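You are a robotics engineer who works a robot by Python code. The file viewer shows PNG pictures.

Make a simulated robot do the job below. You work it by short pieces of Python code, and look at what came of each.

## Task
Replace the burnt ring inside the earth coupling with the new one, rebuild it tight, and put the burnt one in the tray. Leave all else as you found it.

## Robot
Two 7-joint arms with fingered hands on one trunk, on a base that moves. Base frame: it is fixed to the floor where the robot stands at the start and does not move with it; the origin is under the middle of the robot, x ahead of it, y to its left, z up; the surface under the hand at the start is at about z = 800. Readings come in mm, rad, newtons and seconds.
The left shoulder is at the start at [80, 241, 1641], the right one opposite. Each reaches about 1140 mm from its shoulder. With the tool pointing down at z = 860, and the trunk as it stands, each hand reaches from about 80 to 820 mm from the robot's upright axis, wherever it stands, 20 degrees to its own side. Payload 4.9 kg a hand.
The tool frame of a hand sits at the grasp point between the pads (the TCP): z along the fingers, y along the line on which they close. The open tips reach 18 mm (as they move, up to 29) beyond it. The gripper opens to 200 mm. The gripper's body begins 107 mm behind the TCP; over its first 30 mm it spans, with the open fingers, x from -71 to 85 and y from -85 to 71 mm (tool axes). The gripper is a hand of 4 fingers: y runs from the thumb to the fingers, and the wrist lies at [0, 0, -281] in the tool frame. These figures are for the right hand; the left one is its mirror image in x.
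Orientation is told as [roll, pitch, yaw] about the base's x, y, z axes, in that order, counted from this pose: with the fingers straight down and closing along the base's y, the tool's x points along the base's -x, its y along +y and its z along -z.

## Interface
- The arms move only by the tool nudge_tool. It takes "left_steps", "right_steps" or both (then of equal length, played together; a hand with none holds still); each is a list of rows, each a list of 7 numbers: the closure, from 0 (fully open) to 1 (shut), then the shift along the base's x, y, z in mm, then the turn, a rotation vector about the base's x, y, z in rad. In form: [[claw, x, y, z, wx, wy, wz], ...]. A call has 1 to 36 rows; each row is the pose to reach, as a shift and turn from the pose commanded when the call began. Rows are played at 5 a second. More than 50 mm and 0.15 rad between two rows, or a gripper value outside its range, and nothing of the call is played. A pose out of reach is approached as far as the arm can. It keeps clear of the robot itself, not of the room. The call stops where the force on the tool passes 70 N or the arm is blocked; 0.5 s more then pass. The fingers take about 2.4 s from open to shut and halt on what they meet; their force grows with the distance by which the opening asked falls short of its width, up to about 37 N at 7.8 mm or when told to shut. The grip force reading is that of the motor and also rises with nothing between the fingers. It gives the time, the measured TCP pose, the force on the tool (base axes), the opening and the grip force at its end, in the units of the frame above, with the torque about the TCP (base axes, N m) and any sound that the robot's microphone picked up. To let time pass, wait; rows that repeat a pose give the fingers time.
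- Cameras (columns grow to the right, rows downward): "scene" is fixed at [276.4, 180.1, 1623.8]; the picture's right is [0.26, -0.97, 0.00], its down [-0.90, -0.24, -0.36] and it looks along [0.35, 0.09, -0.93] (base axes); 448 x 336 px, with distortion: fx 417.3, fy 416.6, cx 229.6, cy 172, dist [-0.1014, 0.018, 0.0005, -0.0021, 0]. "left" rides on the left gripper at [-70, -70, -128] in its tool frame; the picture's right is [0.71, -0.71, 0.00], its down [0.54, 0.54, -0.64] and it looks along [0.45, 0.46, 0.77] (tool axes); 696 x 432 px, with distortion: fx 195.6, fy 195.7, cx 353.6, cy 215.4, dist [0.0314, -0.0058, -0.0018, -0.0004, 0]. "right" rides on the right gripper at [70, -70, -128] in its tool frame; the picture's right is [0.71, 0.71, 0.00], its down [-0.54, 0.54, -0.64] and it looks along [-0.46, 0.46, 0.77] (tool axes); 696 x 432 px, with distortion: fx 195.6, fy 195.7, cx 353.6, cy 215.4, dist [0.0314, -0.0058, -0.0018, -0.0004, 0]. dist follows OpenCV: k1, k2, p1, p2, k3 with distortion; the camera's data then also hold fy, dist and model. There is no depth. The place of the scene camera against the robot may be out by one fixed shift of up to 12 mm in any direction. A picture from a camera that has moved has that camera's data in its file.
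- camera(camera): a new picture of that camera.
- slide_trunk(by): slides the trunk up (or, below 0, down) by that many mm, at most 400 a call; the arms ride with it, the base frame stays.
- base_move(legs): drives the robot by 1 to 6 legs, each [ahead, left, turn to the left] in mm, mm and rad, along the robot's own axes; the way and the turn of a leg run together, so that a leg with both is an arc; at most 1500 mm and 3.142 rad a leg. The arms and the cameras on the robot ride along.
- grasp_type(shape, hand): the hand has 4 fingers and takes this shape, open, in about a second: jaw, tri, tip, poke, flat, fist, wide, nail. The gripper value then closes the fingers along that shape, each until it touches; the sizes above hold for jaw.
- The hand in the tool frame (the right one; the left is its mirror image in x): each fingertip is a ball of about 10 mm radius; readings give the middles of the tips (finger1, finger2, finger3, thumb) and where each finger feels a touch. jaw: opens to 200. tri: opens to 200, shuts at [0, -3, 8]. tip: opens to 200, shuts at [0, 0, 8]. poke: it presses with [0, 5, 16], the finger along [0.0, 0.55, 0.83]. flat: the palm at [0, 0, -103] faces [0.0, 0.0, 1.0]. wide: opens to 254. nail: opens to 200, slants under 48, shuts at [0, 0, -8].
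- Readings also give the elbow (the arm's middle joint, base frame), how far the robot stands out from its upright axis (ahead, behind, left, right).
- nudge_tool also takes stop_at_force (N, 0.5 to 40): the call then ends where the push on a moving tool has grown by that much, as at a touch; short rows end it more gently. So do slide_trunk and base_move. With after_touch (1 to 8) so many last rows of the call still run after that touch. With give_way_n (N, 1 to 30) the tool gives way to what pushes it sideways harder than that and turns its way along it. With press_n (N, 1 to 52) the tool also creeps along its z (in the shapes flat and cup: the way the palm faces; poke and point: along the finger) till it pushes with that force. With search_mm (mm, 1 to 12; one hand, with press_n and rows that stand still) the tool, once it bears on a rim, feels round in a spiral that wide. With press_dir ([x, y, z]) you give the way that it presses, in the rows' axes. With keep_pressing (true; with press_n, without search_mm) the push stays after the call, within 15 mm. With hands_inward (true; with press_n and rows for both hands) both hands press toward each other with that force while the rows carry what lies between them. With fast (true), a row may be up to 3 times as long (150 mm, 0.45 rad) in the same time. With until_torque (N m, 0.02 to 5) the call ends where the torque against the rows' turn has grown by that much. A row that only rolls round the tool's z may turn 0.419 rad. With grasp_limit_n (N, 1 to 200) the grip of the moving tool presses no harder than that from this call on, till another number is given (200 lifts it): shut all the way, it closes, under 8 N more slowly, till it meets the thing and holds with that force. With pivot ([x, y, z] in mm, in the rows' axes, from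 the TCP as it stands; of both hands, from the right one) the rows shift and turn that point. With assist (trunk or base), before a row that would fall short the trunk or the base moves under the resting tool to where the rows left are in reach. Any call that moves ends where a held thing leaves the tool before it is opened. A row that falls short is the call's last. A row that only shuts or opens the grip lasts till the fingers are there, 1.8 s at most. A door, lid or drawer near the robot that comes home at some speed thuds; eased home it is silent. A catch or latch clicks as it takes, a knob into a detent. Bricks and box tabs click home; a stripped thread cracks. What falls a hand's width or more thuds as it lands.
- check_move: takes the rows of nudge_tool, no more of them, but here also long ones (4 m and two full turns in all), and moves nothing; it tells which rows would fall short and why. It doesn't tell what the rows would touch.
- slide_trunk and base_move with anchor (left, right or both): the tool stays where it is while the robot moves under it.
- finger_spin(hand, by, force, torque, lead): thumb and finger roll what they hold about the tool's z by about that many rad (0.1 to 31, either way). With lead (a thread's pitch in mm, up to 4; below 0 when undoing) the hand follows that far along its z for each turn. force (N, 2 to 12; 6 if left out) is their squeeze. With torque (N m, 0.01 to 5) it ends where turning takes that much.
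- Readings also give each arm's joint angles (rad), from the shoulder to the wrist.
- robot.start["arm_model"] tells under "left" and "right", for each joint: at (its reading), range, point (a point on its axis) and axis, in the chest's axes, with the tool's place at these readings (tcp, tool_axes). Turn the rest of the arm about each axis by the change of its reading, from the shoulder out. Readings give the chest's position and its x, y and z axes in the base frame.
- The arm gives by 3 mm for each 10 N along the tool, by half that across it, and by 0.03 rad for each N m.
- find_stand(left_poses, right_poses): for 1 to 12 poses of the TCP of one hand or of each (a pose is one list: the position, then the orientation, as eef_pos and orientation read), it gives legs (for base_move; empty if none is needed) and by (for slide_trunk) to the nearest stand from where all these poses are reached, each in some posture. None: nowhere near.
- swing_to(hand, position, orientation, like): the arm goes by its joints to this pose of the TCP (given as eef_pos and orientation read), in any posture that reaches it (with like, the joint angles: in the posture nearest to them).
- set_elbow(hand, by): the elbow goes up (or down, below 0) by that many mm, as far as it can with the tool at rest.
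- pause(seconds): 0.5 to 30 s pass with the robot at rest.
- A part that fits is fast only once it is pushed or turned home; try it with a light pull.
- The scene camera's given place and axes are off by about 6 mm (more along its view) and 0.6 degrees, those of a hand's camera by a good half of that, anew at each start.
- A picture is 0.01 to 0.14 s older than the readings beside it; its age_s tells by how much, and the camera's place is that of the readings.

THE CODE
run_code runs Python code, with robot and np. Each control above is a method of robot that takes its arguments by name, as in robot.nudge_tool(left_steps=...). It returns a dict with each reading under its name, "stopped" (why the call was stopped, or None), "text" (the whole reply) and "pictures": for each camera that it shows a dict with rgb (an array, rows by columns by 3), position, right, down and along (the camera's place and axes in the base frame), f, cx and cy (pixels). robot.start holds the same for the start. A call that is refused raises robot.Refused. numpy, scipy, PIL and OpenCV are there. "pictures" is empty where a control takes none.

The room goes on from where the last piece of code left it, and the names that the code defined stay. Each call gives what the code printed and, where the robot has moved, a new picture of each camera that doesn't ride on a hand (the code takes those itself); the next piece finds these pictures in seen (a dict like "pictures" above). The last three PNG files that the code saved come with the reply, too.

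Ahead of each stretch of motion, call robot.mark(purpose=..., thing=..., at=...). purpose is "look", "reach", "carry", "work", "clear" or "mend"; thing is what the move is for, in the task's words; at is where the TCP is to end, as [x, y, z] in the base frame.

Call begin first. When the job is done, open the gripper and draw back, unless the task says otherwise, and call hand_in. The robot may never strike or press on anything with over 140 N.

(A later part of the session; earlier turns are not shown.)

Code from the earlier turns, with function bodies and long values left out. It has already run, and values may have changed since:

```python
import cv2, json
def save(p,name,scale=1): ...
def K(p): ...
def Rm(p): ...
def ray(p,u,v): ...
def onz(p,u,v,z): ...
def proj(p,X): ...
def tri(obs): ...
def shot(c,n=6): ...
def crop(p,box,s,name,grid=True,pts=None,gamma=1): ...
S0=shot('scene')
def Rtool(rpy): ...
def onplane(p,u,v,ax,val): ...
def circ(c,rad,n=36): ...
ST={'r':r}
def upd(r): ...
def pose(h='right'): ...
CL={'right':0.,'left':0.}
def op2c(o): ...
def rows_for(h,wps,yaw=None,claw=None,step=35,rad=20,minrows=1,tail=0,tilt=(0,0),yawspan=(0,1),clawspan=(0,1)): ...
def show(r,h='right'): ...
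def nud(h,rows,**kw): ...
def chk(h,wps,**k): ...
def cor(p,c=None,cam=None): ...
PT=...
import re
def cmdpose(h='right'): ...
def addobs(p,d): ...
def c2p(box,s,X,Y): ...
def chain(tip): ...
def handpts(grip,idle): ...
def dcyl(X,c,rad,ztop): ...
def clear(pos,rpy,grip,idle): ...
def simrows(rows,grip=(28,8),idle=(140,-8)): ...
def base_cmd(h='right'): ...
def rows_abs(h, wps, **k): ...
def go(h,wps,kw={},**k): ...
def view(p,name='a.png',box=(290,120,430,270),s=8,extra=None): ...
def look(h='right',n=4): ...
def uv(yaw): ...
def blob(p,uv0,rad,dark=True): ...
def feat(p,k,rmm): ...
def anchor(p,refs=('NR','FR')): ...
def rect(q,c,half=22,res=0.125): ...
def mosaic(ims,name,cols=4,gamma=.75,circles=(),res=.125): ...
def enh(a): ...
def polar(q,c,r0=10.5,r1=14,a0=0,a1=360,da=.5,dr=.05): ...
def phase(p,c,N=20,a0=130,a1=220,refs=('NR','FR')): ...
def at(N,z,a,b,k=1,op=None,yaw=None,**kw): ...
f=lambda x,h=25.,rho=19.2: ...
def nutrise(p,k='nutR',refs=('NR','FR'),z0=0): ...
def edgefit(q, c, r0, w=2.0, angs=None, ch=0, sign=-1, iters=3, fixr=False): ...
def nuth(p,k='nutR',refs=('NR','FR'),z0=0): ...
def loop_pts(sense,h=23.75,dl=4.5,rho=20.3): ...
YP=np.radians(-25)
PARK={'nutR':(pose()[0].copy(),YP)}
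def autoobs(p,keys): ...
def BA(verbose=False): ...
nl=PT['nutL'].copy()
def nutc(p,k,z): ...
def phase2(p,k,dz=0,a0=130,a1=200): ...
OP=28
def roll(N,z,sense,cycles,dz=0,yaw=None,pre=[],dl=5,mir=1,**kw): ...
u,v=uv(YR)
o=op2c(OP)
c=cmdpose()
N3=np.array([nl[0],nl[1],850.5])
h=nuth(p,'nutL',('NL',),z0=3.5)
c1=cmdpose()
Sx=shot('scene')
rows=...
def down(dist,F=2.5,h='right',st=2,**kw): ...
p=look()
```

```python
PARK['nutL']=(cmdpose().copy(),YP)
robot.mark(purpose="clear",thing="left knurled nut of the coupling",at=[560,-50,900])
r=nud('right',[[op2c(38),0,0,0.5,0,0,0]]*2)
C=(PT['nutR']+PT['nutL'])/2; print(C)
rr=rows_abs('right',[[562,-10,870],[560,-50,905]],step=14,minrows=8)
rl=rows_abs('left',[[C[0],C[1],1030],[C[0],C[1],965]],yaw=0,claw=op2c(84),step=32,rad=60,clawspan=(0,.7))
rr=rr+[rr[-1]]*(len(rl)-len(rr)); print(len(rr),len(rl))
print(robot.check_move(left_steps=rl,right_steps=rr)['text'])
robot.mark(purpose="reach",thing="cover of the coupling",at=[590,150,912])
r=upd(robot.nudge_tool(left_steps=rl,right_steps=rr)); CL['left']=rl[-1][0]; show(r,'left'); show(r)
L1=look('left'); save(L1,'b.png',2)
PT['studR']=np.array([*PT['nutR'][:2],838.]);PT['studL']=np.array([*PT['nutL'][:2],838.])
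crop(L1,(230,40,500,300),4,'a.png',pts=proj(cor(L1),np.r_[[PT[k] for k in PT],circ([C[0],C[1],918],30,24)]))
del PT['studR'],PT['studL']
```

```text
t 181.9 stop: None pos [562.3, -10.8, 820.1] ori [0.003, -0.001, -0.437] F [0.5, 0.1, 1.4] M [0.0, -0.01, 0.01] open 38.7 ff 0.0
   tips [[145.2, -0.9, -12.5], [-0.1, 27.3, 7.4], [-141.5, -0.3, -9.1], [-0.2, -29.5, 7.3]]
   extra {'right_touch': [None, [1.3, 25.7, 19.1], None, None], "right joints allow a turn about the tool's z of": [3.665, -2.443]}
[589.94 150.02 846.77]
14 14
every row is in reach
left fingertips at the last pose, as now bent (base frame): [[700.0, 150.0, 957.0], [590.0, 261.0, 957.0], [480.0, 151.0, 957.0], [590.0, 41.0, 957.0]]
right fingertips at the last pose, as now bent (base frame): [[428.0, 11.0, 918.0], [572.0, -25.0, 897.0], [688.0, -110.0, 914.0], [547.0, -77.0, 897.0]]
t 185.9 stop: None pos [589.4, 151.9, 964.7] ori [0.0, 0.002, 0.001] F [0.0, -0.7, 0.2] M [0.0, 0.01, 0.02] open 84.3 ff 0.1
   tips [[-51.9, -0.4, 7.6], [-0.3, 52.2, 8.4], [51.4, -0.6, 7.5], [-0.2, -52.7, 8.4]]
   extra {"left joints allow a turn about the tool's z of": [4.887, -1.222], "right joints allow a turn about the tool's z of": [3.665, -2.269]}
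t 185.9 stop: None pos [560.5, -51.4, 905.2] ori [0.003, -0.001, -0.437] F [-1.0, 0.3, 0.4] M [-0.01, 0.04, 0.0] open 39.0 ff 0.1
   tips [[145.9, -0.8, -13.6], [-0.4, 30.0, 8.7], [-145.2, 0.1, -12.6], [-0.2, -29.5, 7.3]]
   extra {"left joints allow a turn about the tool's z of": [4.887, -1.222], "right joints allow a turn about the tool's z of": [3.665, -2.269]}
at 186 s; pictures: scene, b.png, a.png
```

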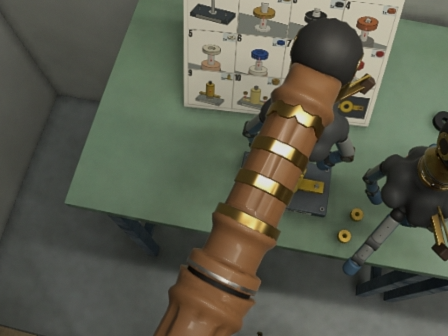

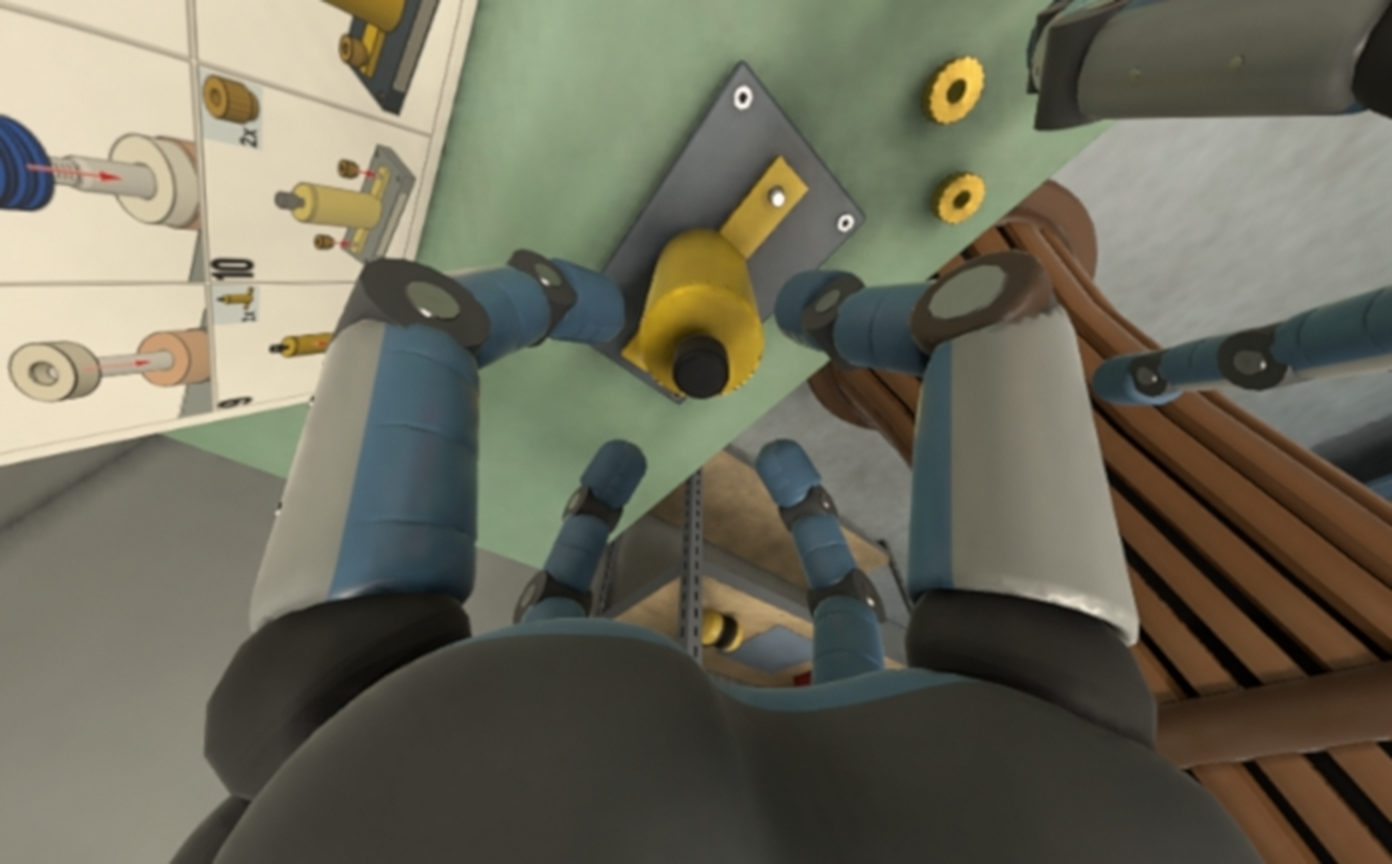

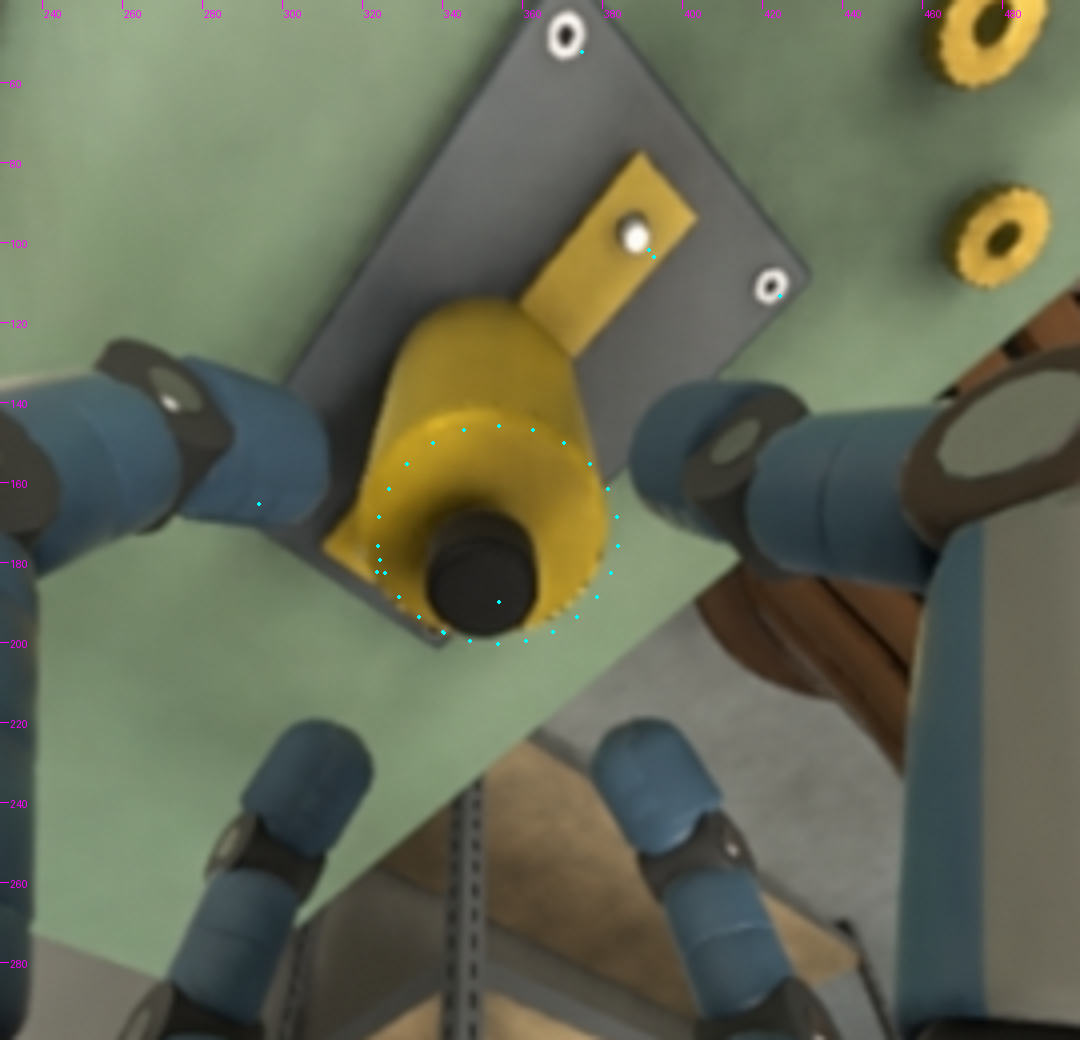

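```python
r=go('left',[[C[0],C[1],912]],claw=op2c(78),step=14)
L2=look('left'); crop(L2,(230,40,500,300),4,'a.png')
r=nud('left',[[op2c(45),0,0,0,0,0,0]]*3,grasp_limit_n=18)
COV=cmdpose('left'); print(COV)
L3=look('left')
robot.mark(purpose="carry",thing="cover of the coupling",at=[560,430,1030])
r=nud('left',[[CL['left'],0,0,z,0,0,0] for z in (2,5,9,14,19,24)],stop_at_force=10)
L4=look('left'); crop(L4,(230,40,500,300),4,'b.png')
p=look(); save(p,'c.png',2)
```

```text
t 187.3 stop: None pos [590.3, 148.2, 913.2] ori [0.0, 0.002, 0.001] F [0.2, -0.3, -0.8] M [0.0, 0.0, 0.0] open 76.9 ff 0.0
   tips [[-47.8, -0.2, 7.4], [-0.2, 48.3, 7.8], [47.9, -0.4, 8.4], [-0.6, -48.9, 8.7]]
   extra {"left joints allow a turn about the tool's z of": [4.887, -1.222]}
t 188.6 stop: None pos [589.3, 148.7, 911.0] ori [0.001, 0.002, 0.001] F [-0.2, 0.0, 0.0] M [0.0, 0.02, -0.04] open 60.4 ff 18.0
   tips [[-38.4, -0.4, 7.4], [0.0, 37.4, 6.8], [36.8, -0.8, 6.6], [0.5, -37.4, 7.0]]
   extra {'left_mean force': [-0.3, 0.05, 0.23], 'left_touch': [[-29.9, -0.9, 7.4], [1.1, 31.3, 7.2], [30.1, -0.1, 7.6], [-0.3, -30.8, 6.5]], 'right_mean force': [0.28, 0.09, 0.27], "left joints allow a turn about the tool's z of": [4.887, -1.222]}
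[589.74 149.29 911.95]
t 190.3 stop: None pos [589.6, 149.0, 935.9] ori [0.0, 0.002, 0.001] F [0.0, -1.4, -2.5] M [-0.02, 0.02, 0.03] open 60.4 ff 17.1
   tips [[-38.4, -0.4, 7.4], [0.0, 37.4, 6.8], [36.8, -0.8, 6.6], [0.5, -37.4, 7.0]]
   extra {'left_touch': [[-31.4, -1.8, 6.6], [0.8, 31.1, 7.4], [29.9, 0.1, 7.2], [-1.1, -30.0, 6.4]], "left joints allow a turn about the tool's z of": [4.887, -1.222]}
at 190 s; pictures: scene, a.png, b.png, c.png
```

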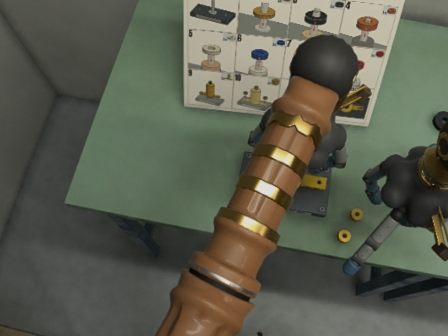

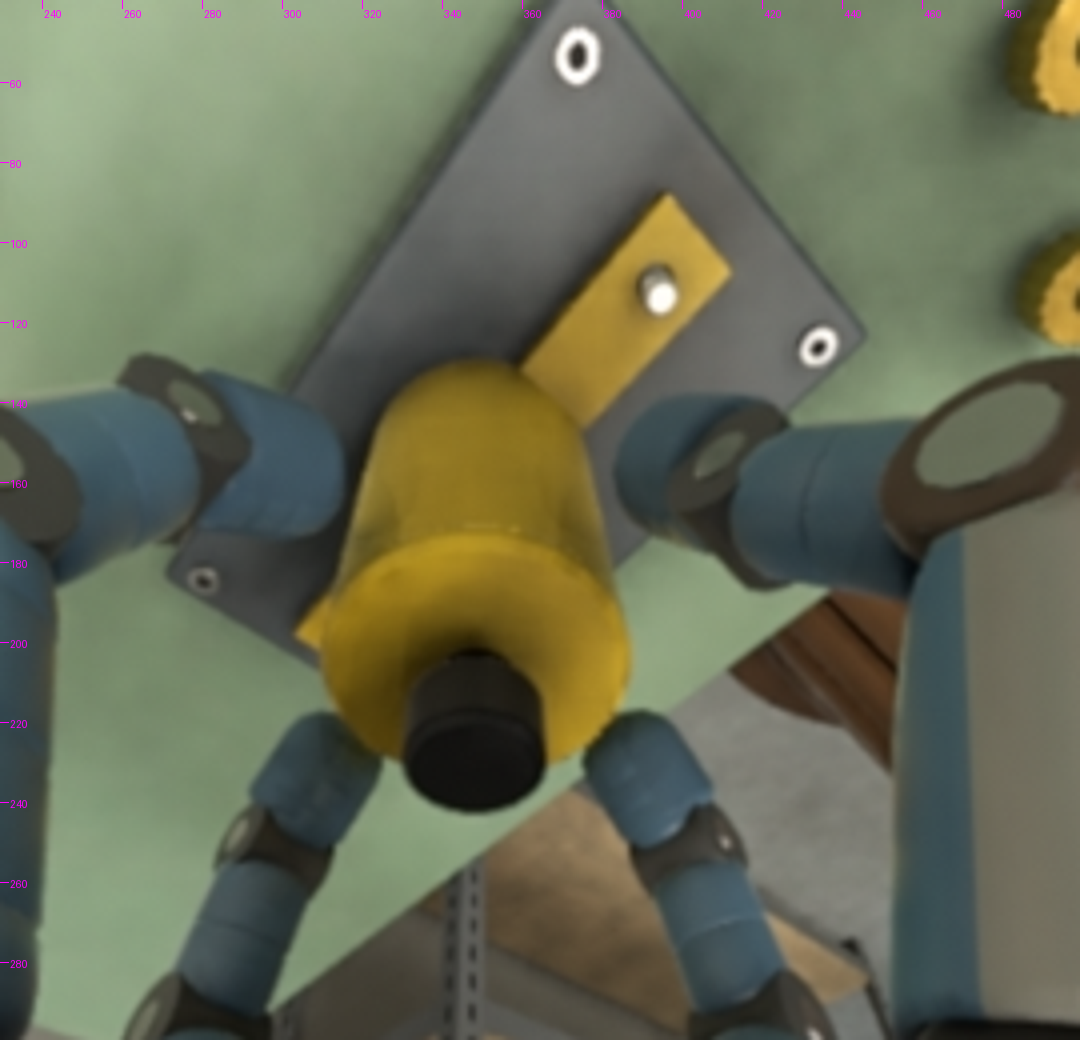

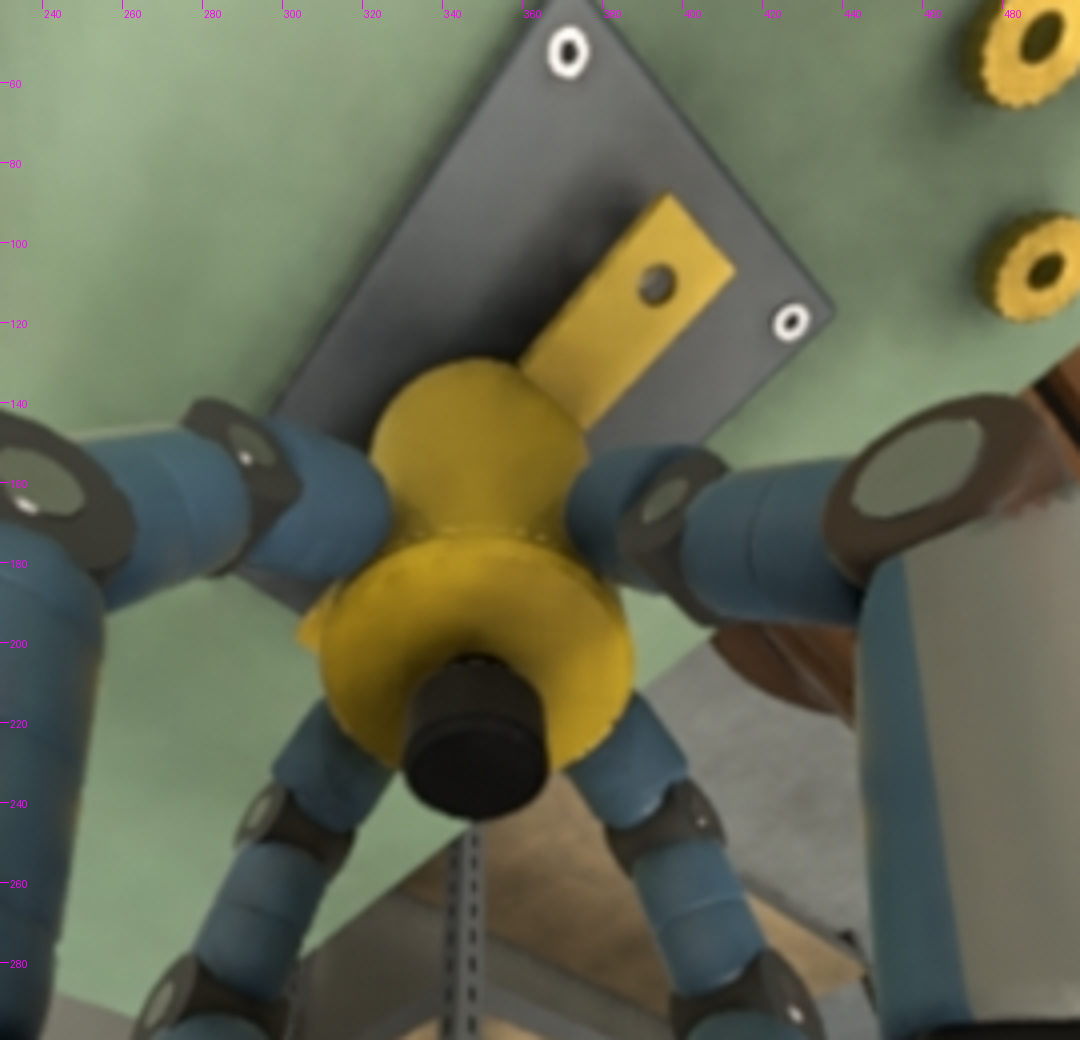

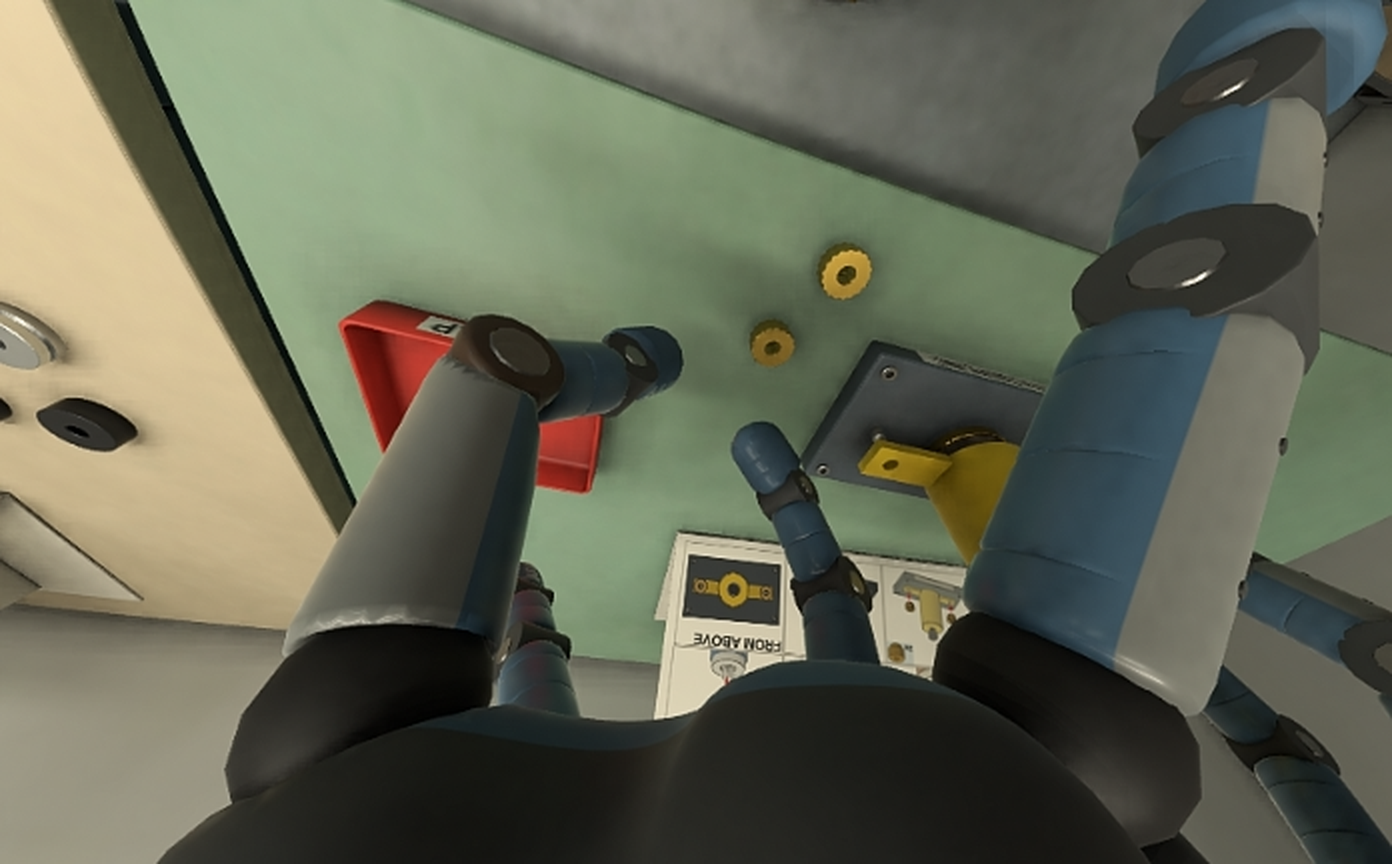

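```python
r=go('left',[[COV[0],COV[1],1050],[575,430,1040]],step=28,rad=22)
S5=shot('scene',8); S5['cam']='scene'; crop(S5,(225,135,345,225),10,'a.png',gamma=.8)
R13=look(); crop(R13,(390,160,560,300),8,'b.png',gamma=.8)
L5=look('left')
```

```text
t 194.5 stop: None pos [575.7, 431.4, 1039.8] ori [0.0, 0.002, 0.001] F [-0.4, 0.7, -2.6] M [0.0, -0.02, -0.03] open 60.4 ff 18.2
   tips [[-38.4, -0.4, 7.4], [0.0, 37.4, 6.8], [37.1, 0.3, 6.9], [0.5, -37.4, 7.0]]
   extra {'left_touch': [[-30.0, 0.7, 7.3], [0.7, 32.9, 6.7], [30.2, -0.2, 7.3], [-1.0, -29.5, 7.2]], "left joints allow a turn about the tool's z of": [4.363, -1.92]}
at 195 s; pictures: scene, a.png, b.png
```

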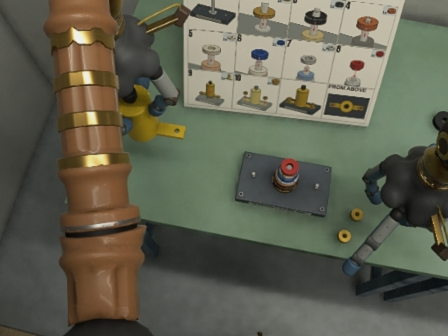

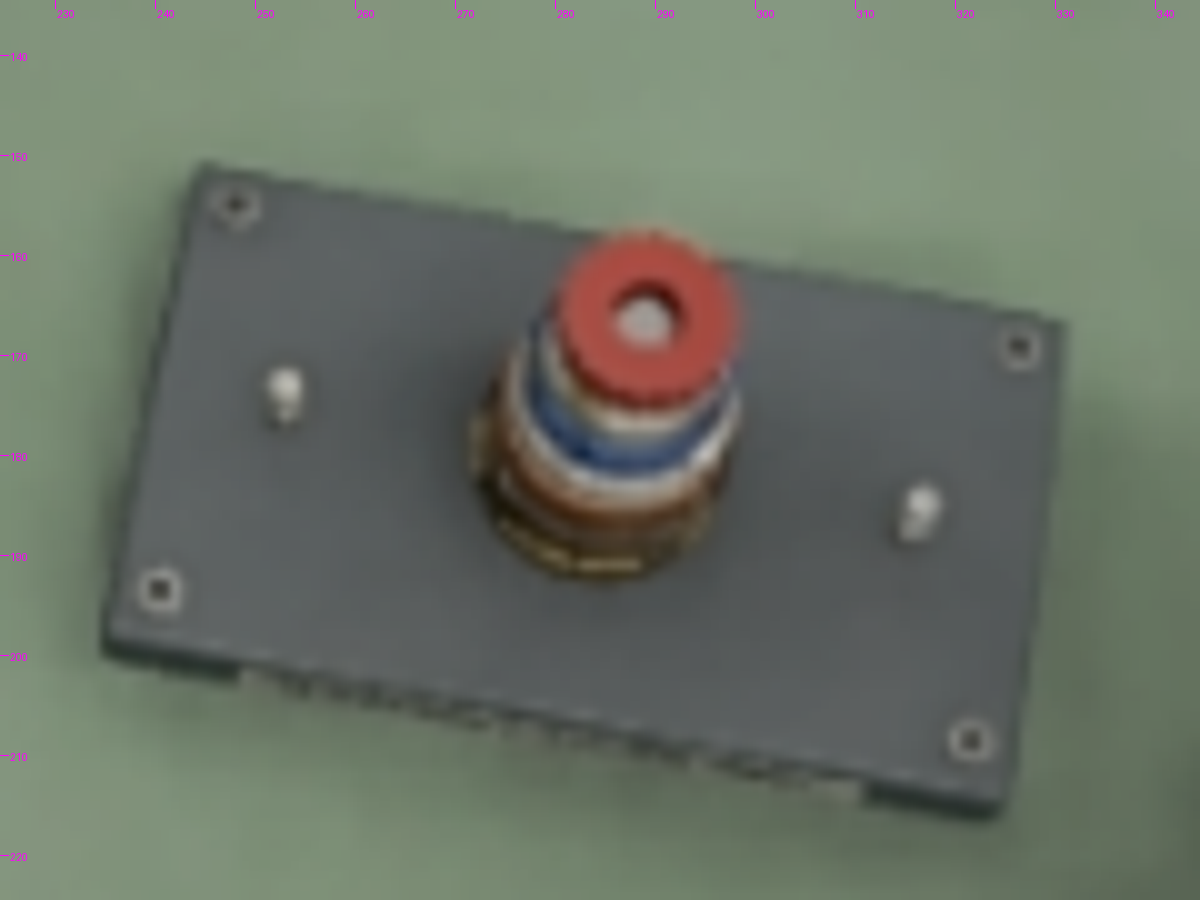

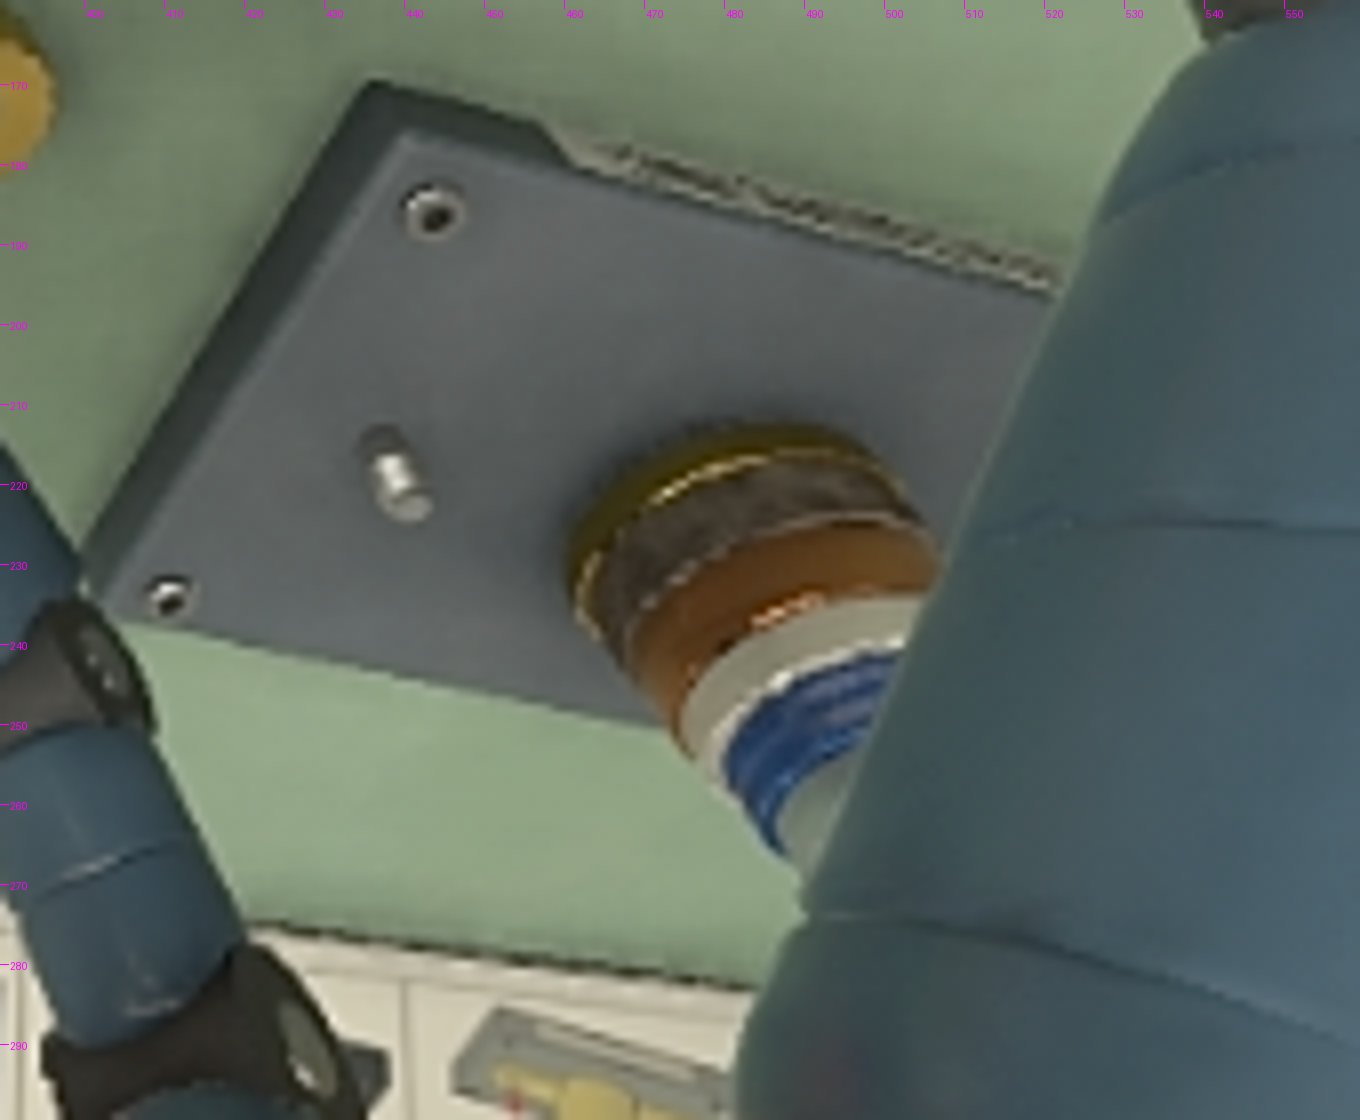

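```python
robot.mark(purpose="reach",thing="red nut of the coupling",at=[590,150,905])
r=upd(robot.grasp_type(shape='jaw',hand='right')); CL['right']=0; show(r)
R14=look(n=6); crop(R14,(430,190,560,320),9,'a.png',gamma=.8)
print([onz(cor(S5),289.3,165.7,z) for z in (895,900,905,910)])
save(R14,'b.png',2)
```

```text
t 195.4 stop: None pos [560.1, -49.4, 904.4] ori [0.003, -0.001, -0.437] F [0.2, -0.4, -0.2] M [0.03, -0.02, 0.0] open 190.4 ff 0.0
   tips [[111.7, 0.2, 7.7], [-0.4, 108.8, 9.2], [-111.6, -0.3, 7.2], [-0.3, -109.3, 9.3]]
   extra {'left_touch': [[-30.8, -1.6, 6.4], [1.1, 32.3, 7.3], [29.6, 0.9, 7.3], [-0.8, -29.3, 7.1]]}
[array([595.48, 149.79, 895.  ]), array([593.3 , 149.99, 900.  ]), array([591.11, 150.2 , 905.  ]), array([588.93, 150.41, 910.  ])]
at 195 s; pictures: scene, a.png, b.png
```

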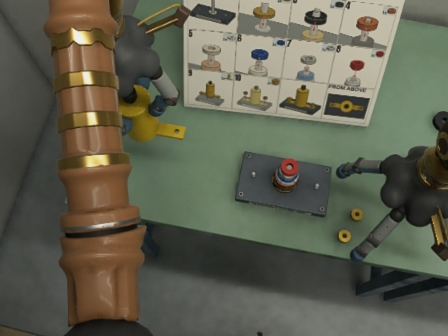

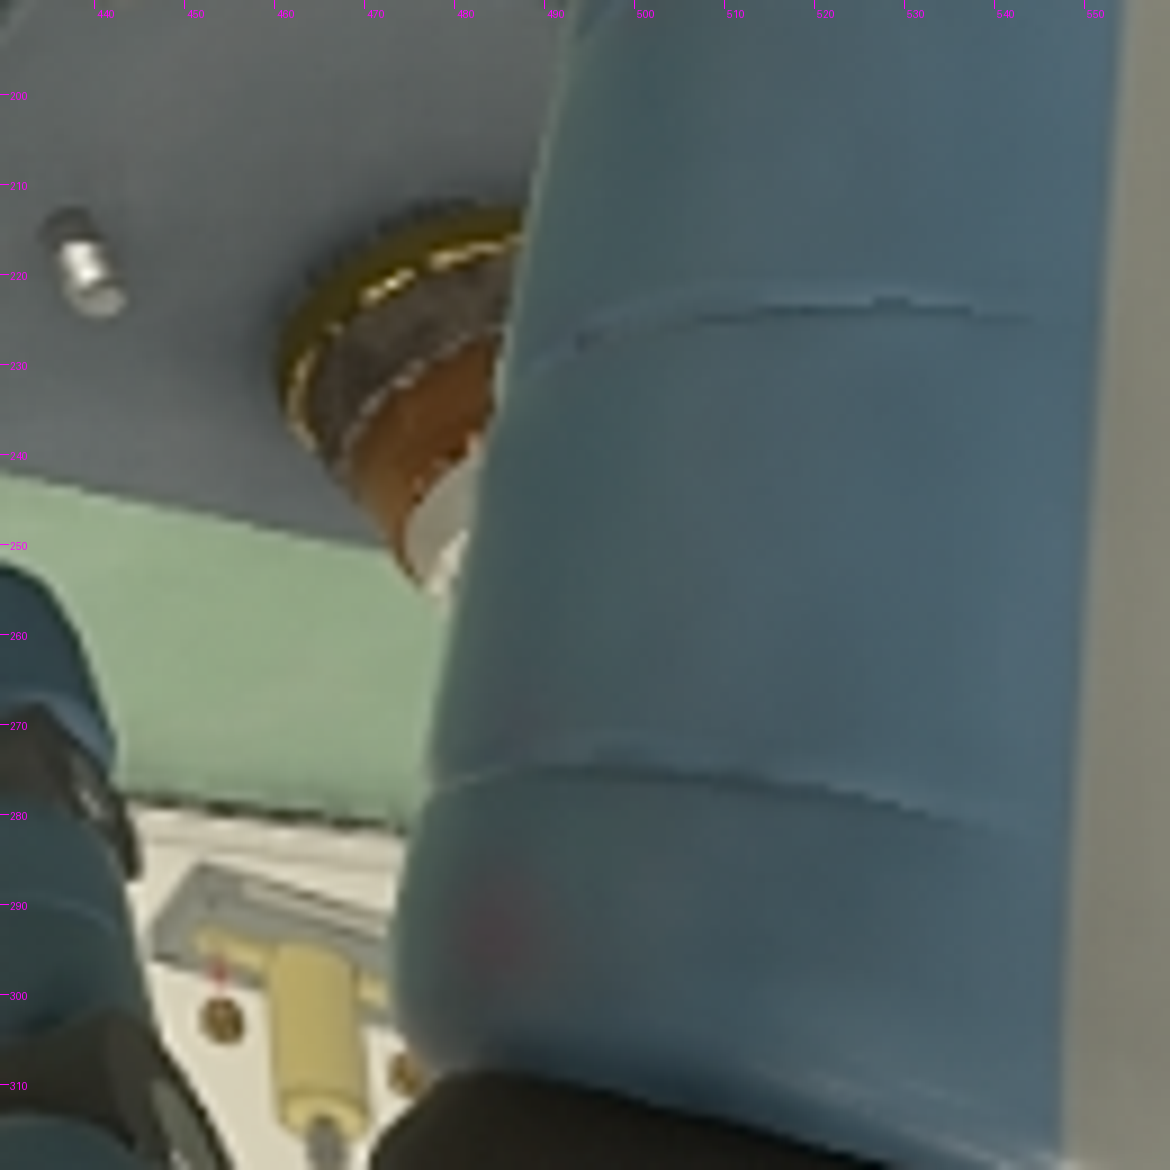

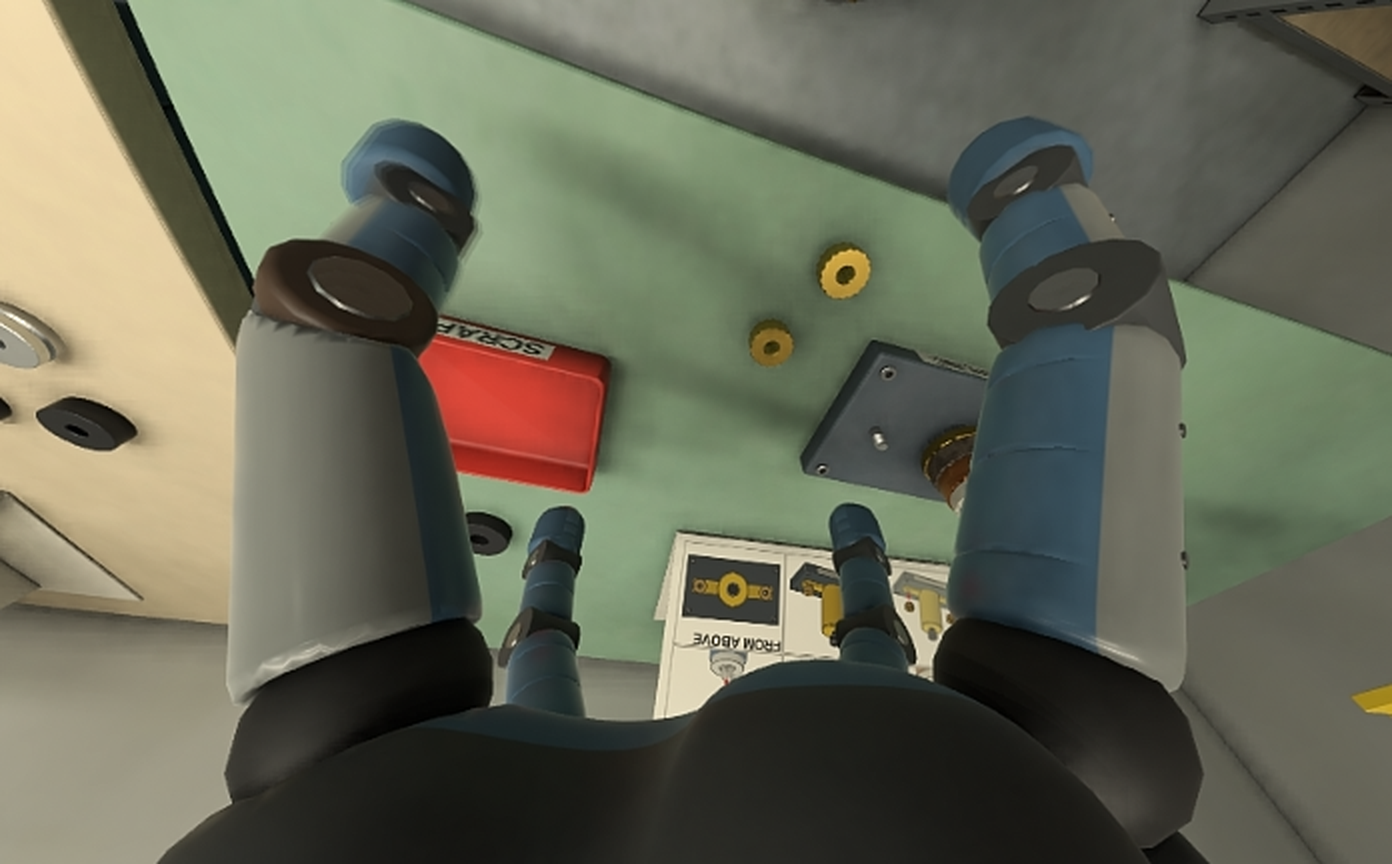

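```python
def cmdfine(h='right'):
    out=[]
    for k in range(5):
        t=robot.check_move(**{h+'_steps':[[CL[h],k/5,k/5,k/5,0,0,0]]})['text']
        T=np.array(json.loads(re.search(r'\(base frame\): (\[\[.*\]\])',t).group(1)))-k/5; out.append(T)
    T=np.mean(out,0); tp=np.array(ST['r'][h+'_fingertips']); p,o=pose(h)
    return (T-tp@Rtool(o).T).mean(0),T
CMD={h:cmdfine(h)[0] for h in ('right','left')}; YAW={'right':-0.437,'left':0.}
print(CMD,cmdfine()[1])
def path(h,wps,yaw=None,claw=None,step=35,rad=20,minrows=1,tail=0,yawspan=(0,1),clawspan=(0,1)):
    p0=CMD[h]; W=[p0]+[np.array(w,float) for w in wps]; D=[W[0]]
    for i in range(1,len(W)-1):
        a,b,c=W[i-1],W[i],W[i+1]; la,lc=np.linalg.norm(b-a),np.linalg.norm(c-b); rr=min(rad,la/2,lc/2)
        A=b+(a-b)/max(la,1e-9)*rr;C_=b+(c-b)/max(lc,1e-9)*rr
        for t in np.linspace(0,1,12): D.append((1-t)**2*A+2*t*(1-t)*b+t*t*C_)
    D.append(W[-1]);D=np.array(D); s=np.r_[0,np.cumsum(np.linalg.norm(np.diff(D,axis=0),axis=1)+1e-9)]
    dy=0 if yaw is None else yaw-YAW[h]; c0=CL[h];c1=c0 if claw is None else claw; n_=max(minrows,1)
    while True:
        t=np.arange(1,n_+1)/n_; f_=0.5*t+0.5*(3*t*t-2*t**3)
        fy=np.clip((t-yawspan[0])/(yawspan[1]-yawspan[0]),0,1); fc=np.clip((t-clawspan[0])/(clawspan[1]-clawspan[0]),0,1)
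        if (np.diff(np.r_[0,f_]).max()*s[-1]<=step and np.diff(np.r_[0,fy]).max()*abs(dy)<=0.147 and np.diff(np.r_[0,fc]).max()*abs(c1-c0)<=0.11) or n_>=36-tail: break
        n_+=1
    X=np.stack([np.interp(f_*s[-1],s,D[:,k]) for k in range(3)],1)-p0
    rows=[[float(c0+(c1-c0)*fc[i]),*map(float,X[i]),0.,0.,float(dy*fy[i])] for i in range(n_)]
    return rows+[rows[-1]]*tail
def brief(r,h='right'):
    print('t',r['t'],'|',(r['stopped'] or '')[:90],'| pos',r[h+'_eef_pos'],'cmd',CMD[h],'ori',r[h+'_orientation'],'F',r[h+'_contact_force'],r.get(h+'_mean force',''),'M',r[h+'_moment'],'open',r[h+'_opening'],'ff',r[h+'_finger_force'])
    if h+'_touch' in r: print('    touch',r[h+'_touch'])
    for k in r:
        if k not in robot.start and not k.endswith(('_touch','mean force')) and 'joints allow' not in k and not k.startswith('stopped'): print('    ',k,':',r[k])
def resync(h):
    CMD[h]=cmdfine(h)[0]; y=pose(h)[1][2]; YAW[h]=y+2*np.pi*np.round((YAW[h]-y)/(2*np.pi))
def nud(h,rows,quiet=False,**kw):
    r=upd(robot.nudge_tool(**{h+'_steps':rows},**kw)); CL[h]=rows[-1][0]
    if r['stopped'] or any(k in kw for k in ('press_n','give_way_n','search_mm','assist')):
        y0=YAW[h]; y=pose(h)[1][2]; cand=[y+2*np.pi*k for k in range(-2,3)]
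        m=re.search(r'row (\d+)',r['stopped'] or ''); exp=y0+rows[min(int(m.group(1)),len(rows))-1][6] if m else y0+rows[-1][6]
        if any(w[6] for w in rows): YAW[h]=min(cand,key=lambda c:abs(c-exp))
        CMD[h]=cmdfine(h)[0]
    else: CMD[h]=CMD[h]+np.array(rows[-1][1:4]); YAW[h]+=rows[-1][6]
    if not quiet: brief(r,h)
    return r
def go(h,wps,kw={},**k): return nud(h,path(h,wps,**k),**kw)
C=np.array([589.9,150.0])
Y0=np.radians(-205)
rows=path('right',[[565,-20,945],[C[0],C[1],950],[C[0],C[1],935]],yaw=Y0,claw=op2c(52),rad=30,clawspan=(0,.5))
print(len(rows),robot.check_move(right_steps=rows)['text'])
r=nud('right',rows)
R15=look(n=6); crop(R15,(280,100,430,250),8,'a.png',gamma=.8); print({k:v for k,v in r.items() if 'allow' in k})
```

```text
{'right': array([559.66, -50.67, 905.1 ]), 'left': array([ 575.11,  430.2 , 1039.95])} [[ 460.    -3.8  897.2]
 [ 605.8   48.4  896.6]
 [ 660.4  -97.2  897.4]
 [ 512.8 -150.8  895.8]]
22 every row is in reach
right fingertips at the last pose, as now bent (base frame): [[690.0, 104.0, 927.0], [544.0, 52.0, 927.0], [489.0, 197.0, 927.0], [637.0, 251.0, 926.0]]
t 200.9 |  | pos [588.9, 148.4, 936.4] cmd [589.9 150.  935. ] ori [0.009, -0.003, 2.71] F [0.0, -0.1, -0.2]  M [0.0, -0.01, 0.03] open 51.2 ff 0.0
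{"right joints allow a turn about the tool's z of": [0.349, -6.109]}
at 201 s; pictures: scene, a.png
```

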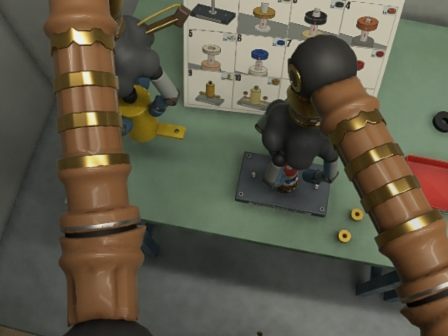

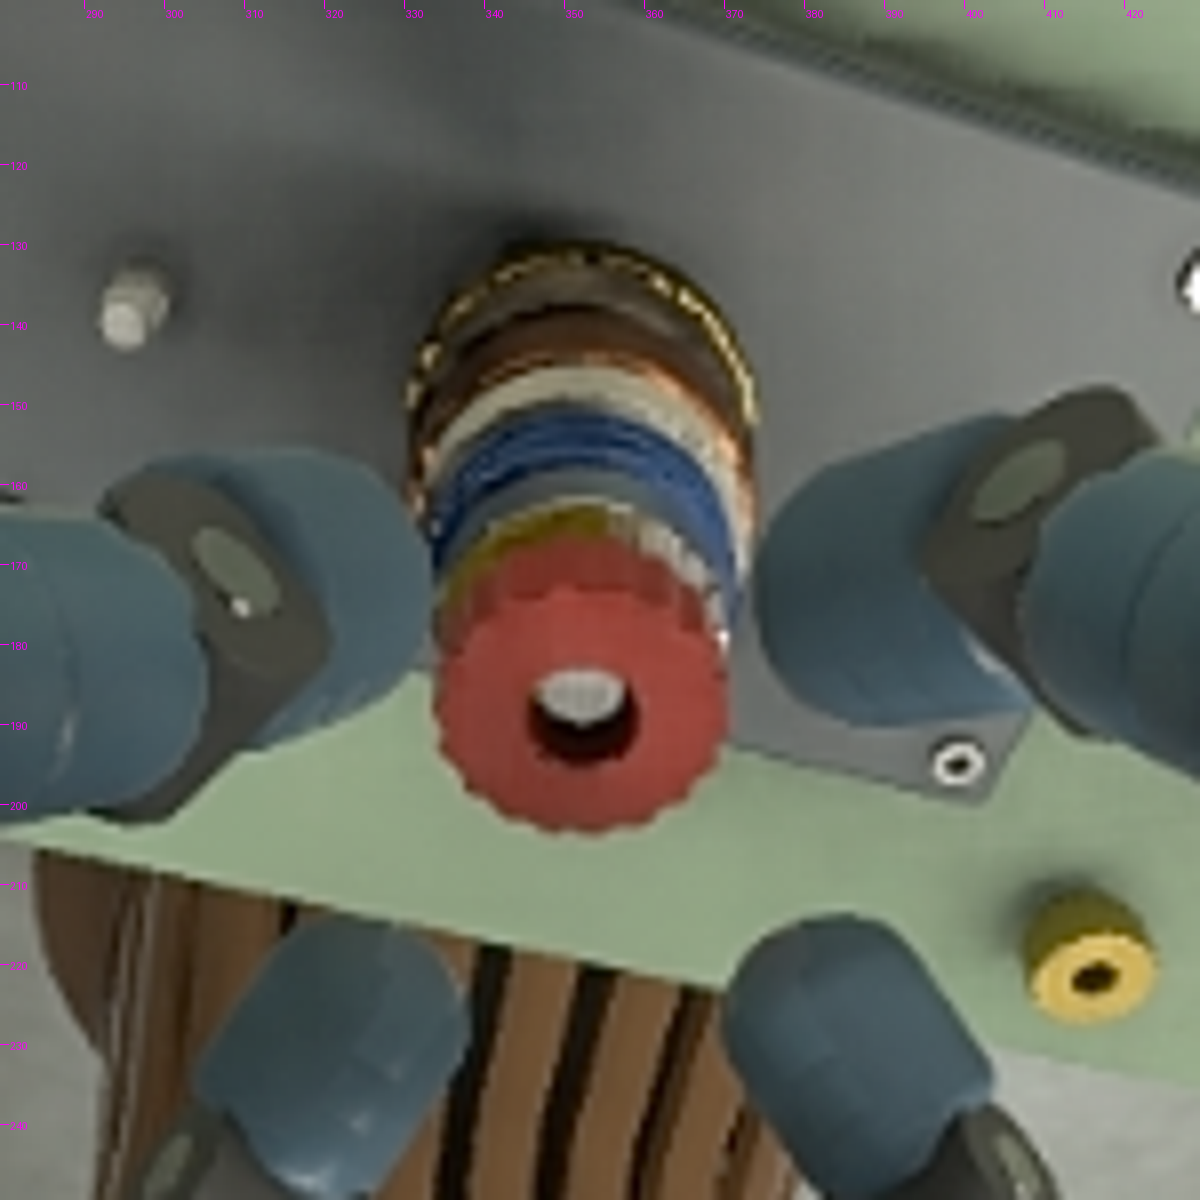

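```python
print([(k,(lambda a:(a[0].round(1),(a[0]-a[1]).round(2)))(feat(R15,k,3.6))) for k in ['NR','FR','FL']])
print([(k,(lambda a:(a[0].round(1),(a[0]-a[1]).round(2)))(feat(R13,k,3.6))) for k in ['NR','FR']])
autoobs(R15,['NR','FR']); autoobs(R13,['NR','FR'])
PT['red']=np.array([590,150,908.]); PT['studL']=np.array([585.3,215.7,838]); PT['studR']=np.array([594.5,84.3,838])
c,rr,e=edgefit(cor(R15),onz(cor(R15),352.4,188.6,908),17,2,None,[1,-1,0],0); print(c,rr,e)
c,rr,e=edgefit(cor(R15),onz(cor(R15),352.4,188.6,908),17,2,np.r_[100:300:2],[1,-1,0],-1); print(c,rr,e)
addobs(R15,{'red':proj(cor(R15),c)[0],'studL':c2p((280,100),8,124,327)})
addobs(S0,{'red':(289.1,165.9),'studL':c2p((225,135),10,286,385),'studR':c2p((225,135),10,924,501)})
addobs(R13,{'studR':c2p((390,160),8,410,504)})
BA()
save(R15,'b.png',2)
```

```text
[('NR', (array([399.1, 195.8]), array([-0.85,  0.62]))), ('FR', (array([431.9, 134.9]), array([-0.55,  0.01]))), ('FL', (array([283.1,  86.7]), array([-0.3 , -0.25])))]
[('NR', (array([444.2, 186.9]), array([-0.5 , -0.02]))), ('FR', (array([410.9, 235.2]), array([-0.95,  0.23])))]
[589.88 150.73 908.  ] 16.459277703833536 0.18512213101897323
[589.88 150.79 908.  ] 16.44524472276036 0.12090390698544695
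NR [551.8   63.59 823.64] [0.3  0.29 1.6 ]
FR [639.48  69.63 823.63] [0.3  0.28 1.61]
NL [540.12 231.   823.59] [0.45 0.47 1.62]
FL [627.66 237.15 823.68] [0.47 0.46 1.62]
nutR [594.4   84.46 846.61] [0.26 0.26 1.59]
nutL [585.17 216.08 846.54] [0.45 0.43 1.6 ]
knob [589.4  150.41 943.02] [0.65 0.59 1.69]
red [589.71 150.44 906.82] [0.51 0.42 1.63]
studL [585.38 215.91 836.99] [0.54 0.5  1.93]
studR [594.57  84.43 836.54] [0.63 0.62 1.79]
right [-0.86 -1.27  3.18] [ 0.19 -0.06 -0.2 ]
left [0. 0. 0.] [-0. -0. -0.]
scene [ 0.13 -0.72 -7.88] [-0.05  0.17  0.05]
cost 30.76398925829169 [('right', 'knob', array([-0.9,  0.1])), ('tool', array([ 1.4, -0.3,  2. ]), (1.55, -0.3)), ('tool', array([1. , 0.3, 0.8]), (1.6, 0.05)), ('tool', array([ 2.2, -5.1,  1.7]), (0.6, -5.05))]
at 201 s; pictures: b.png
```

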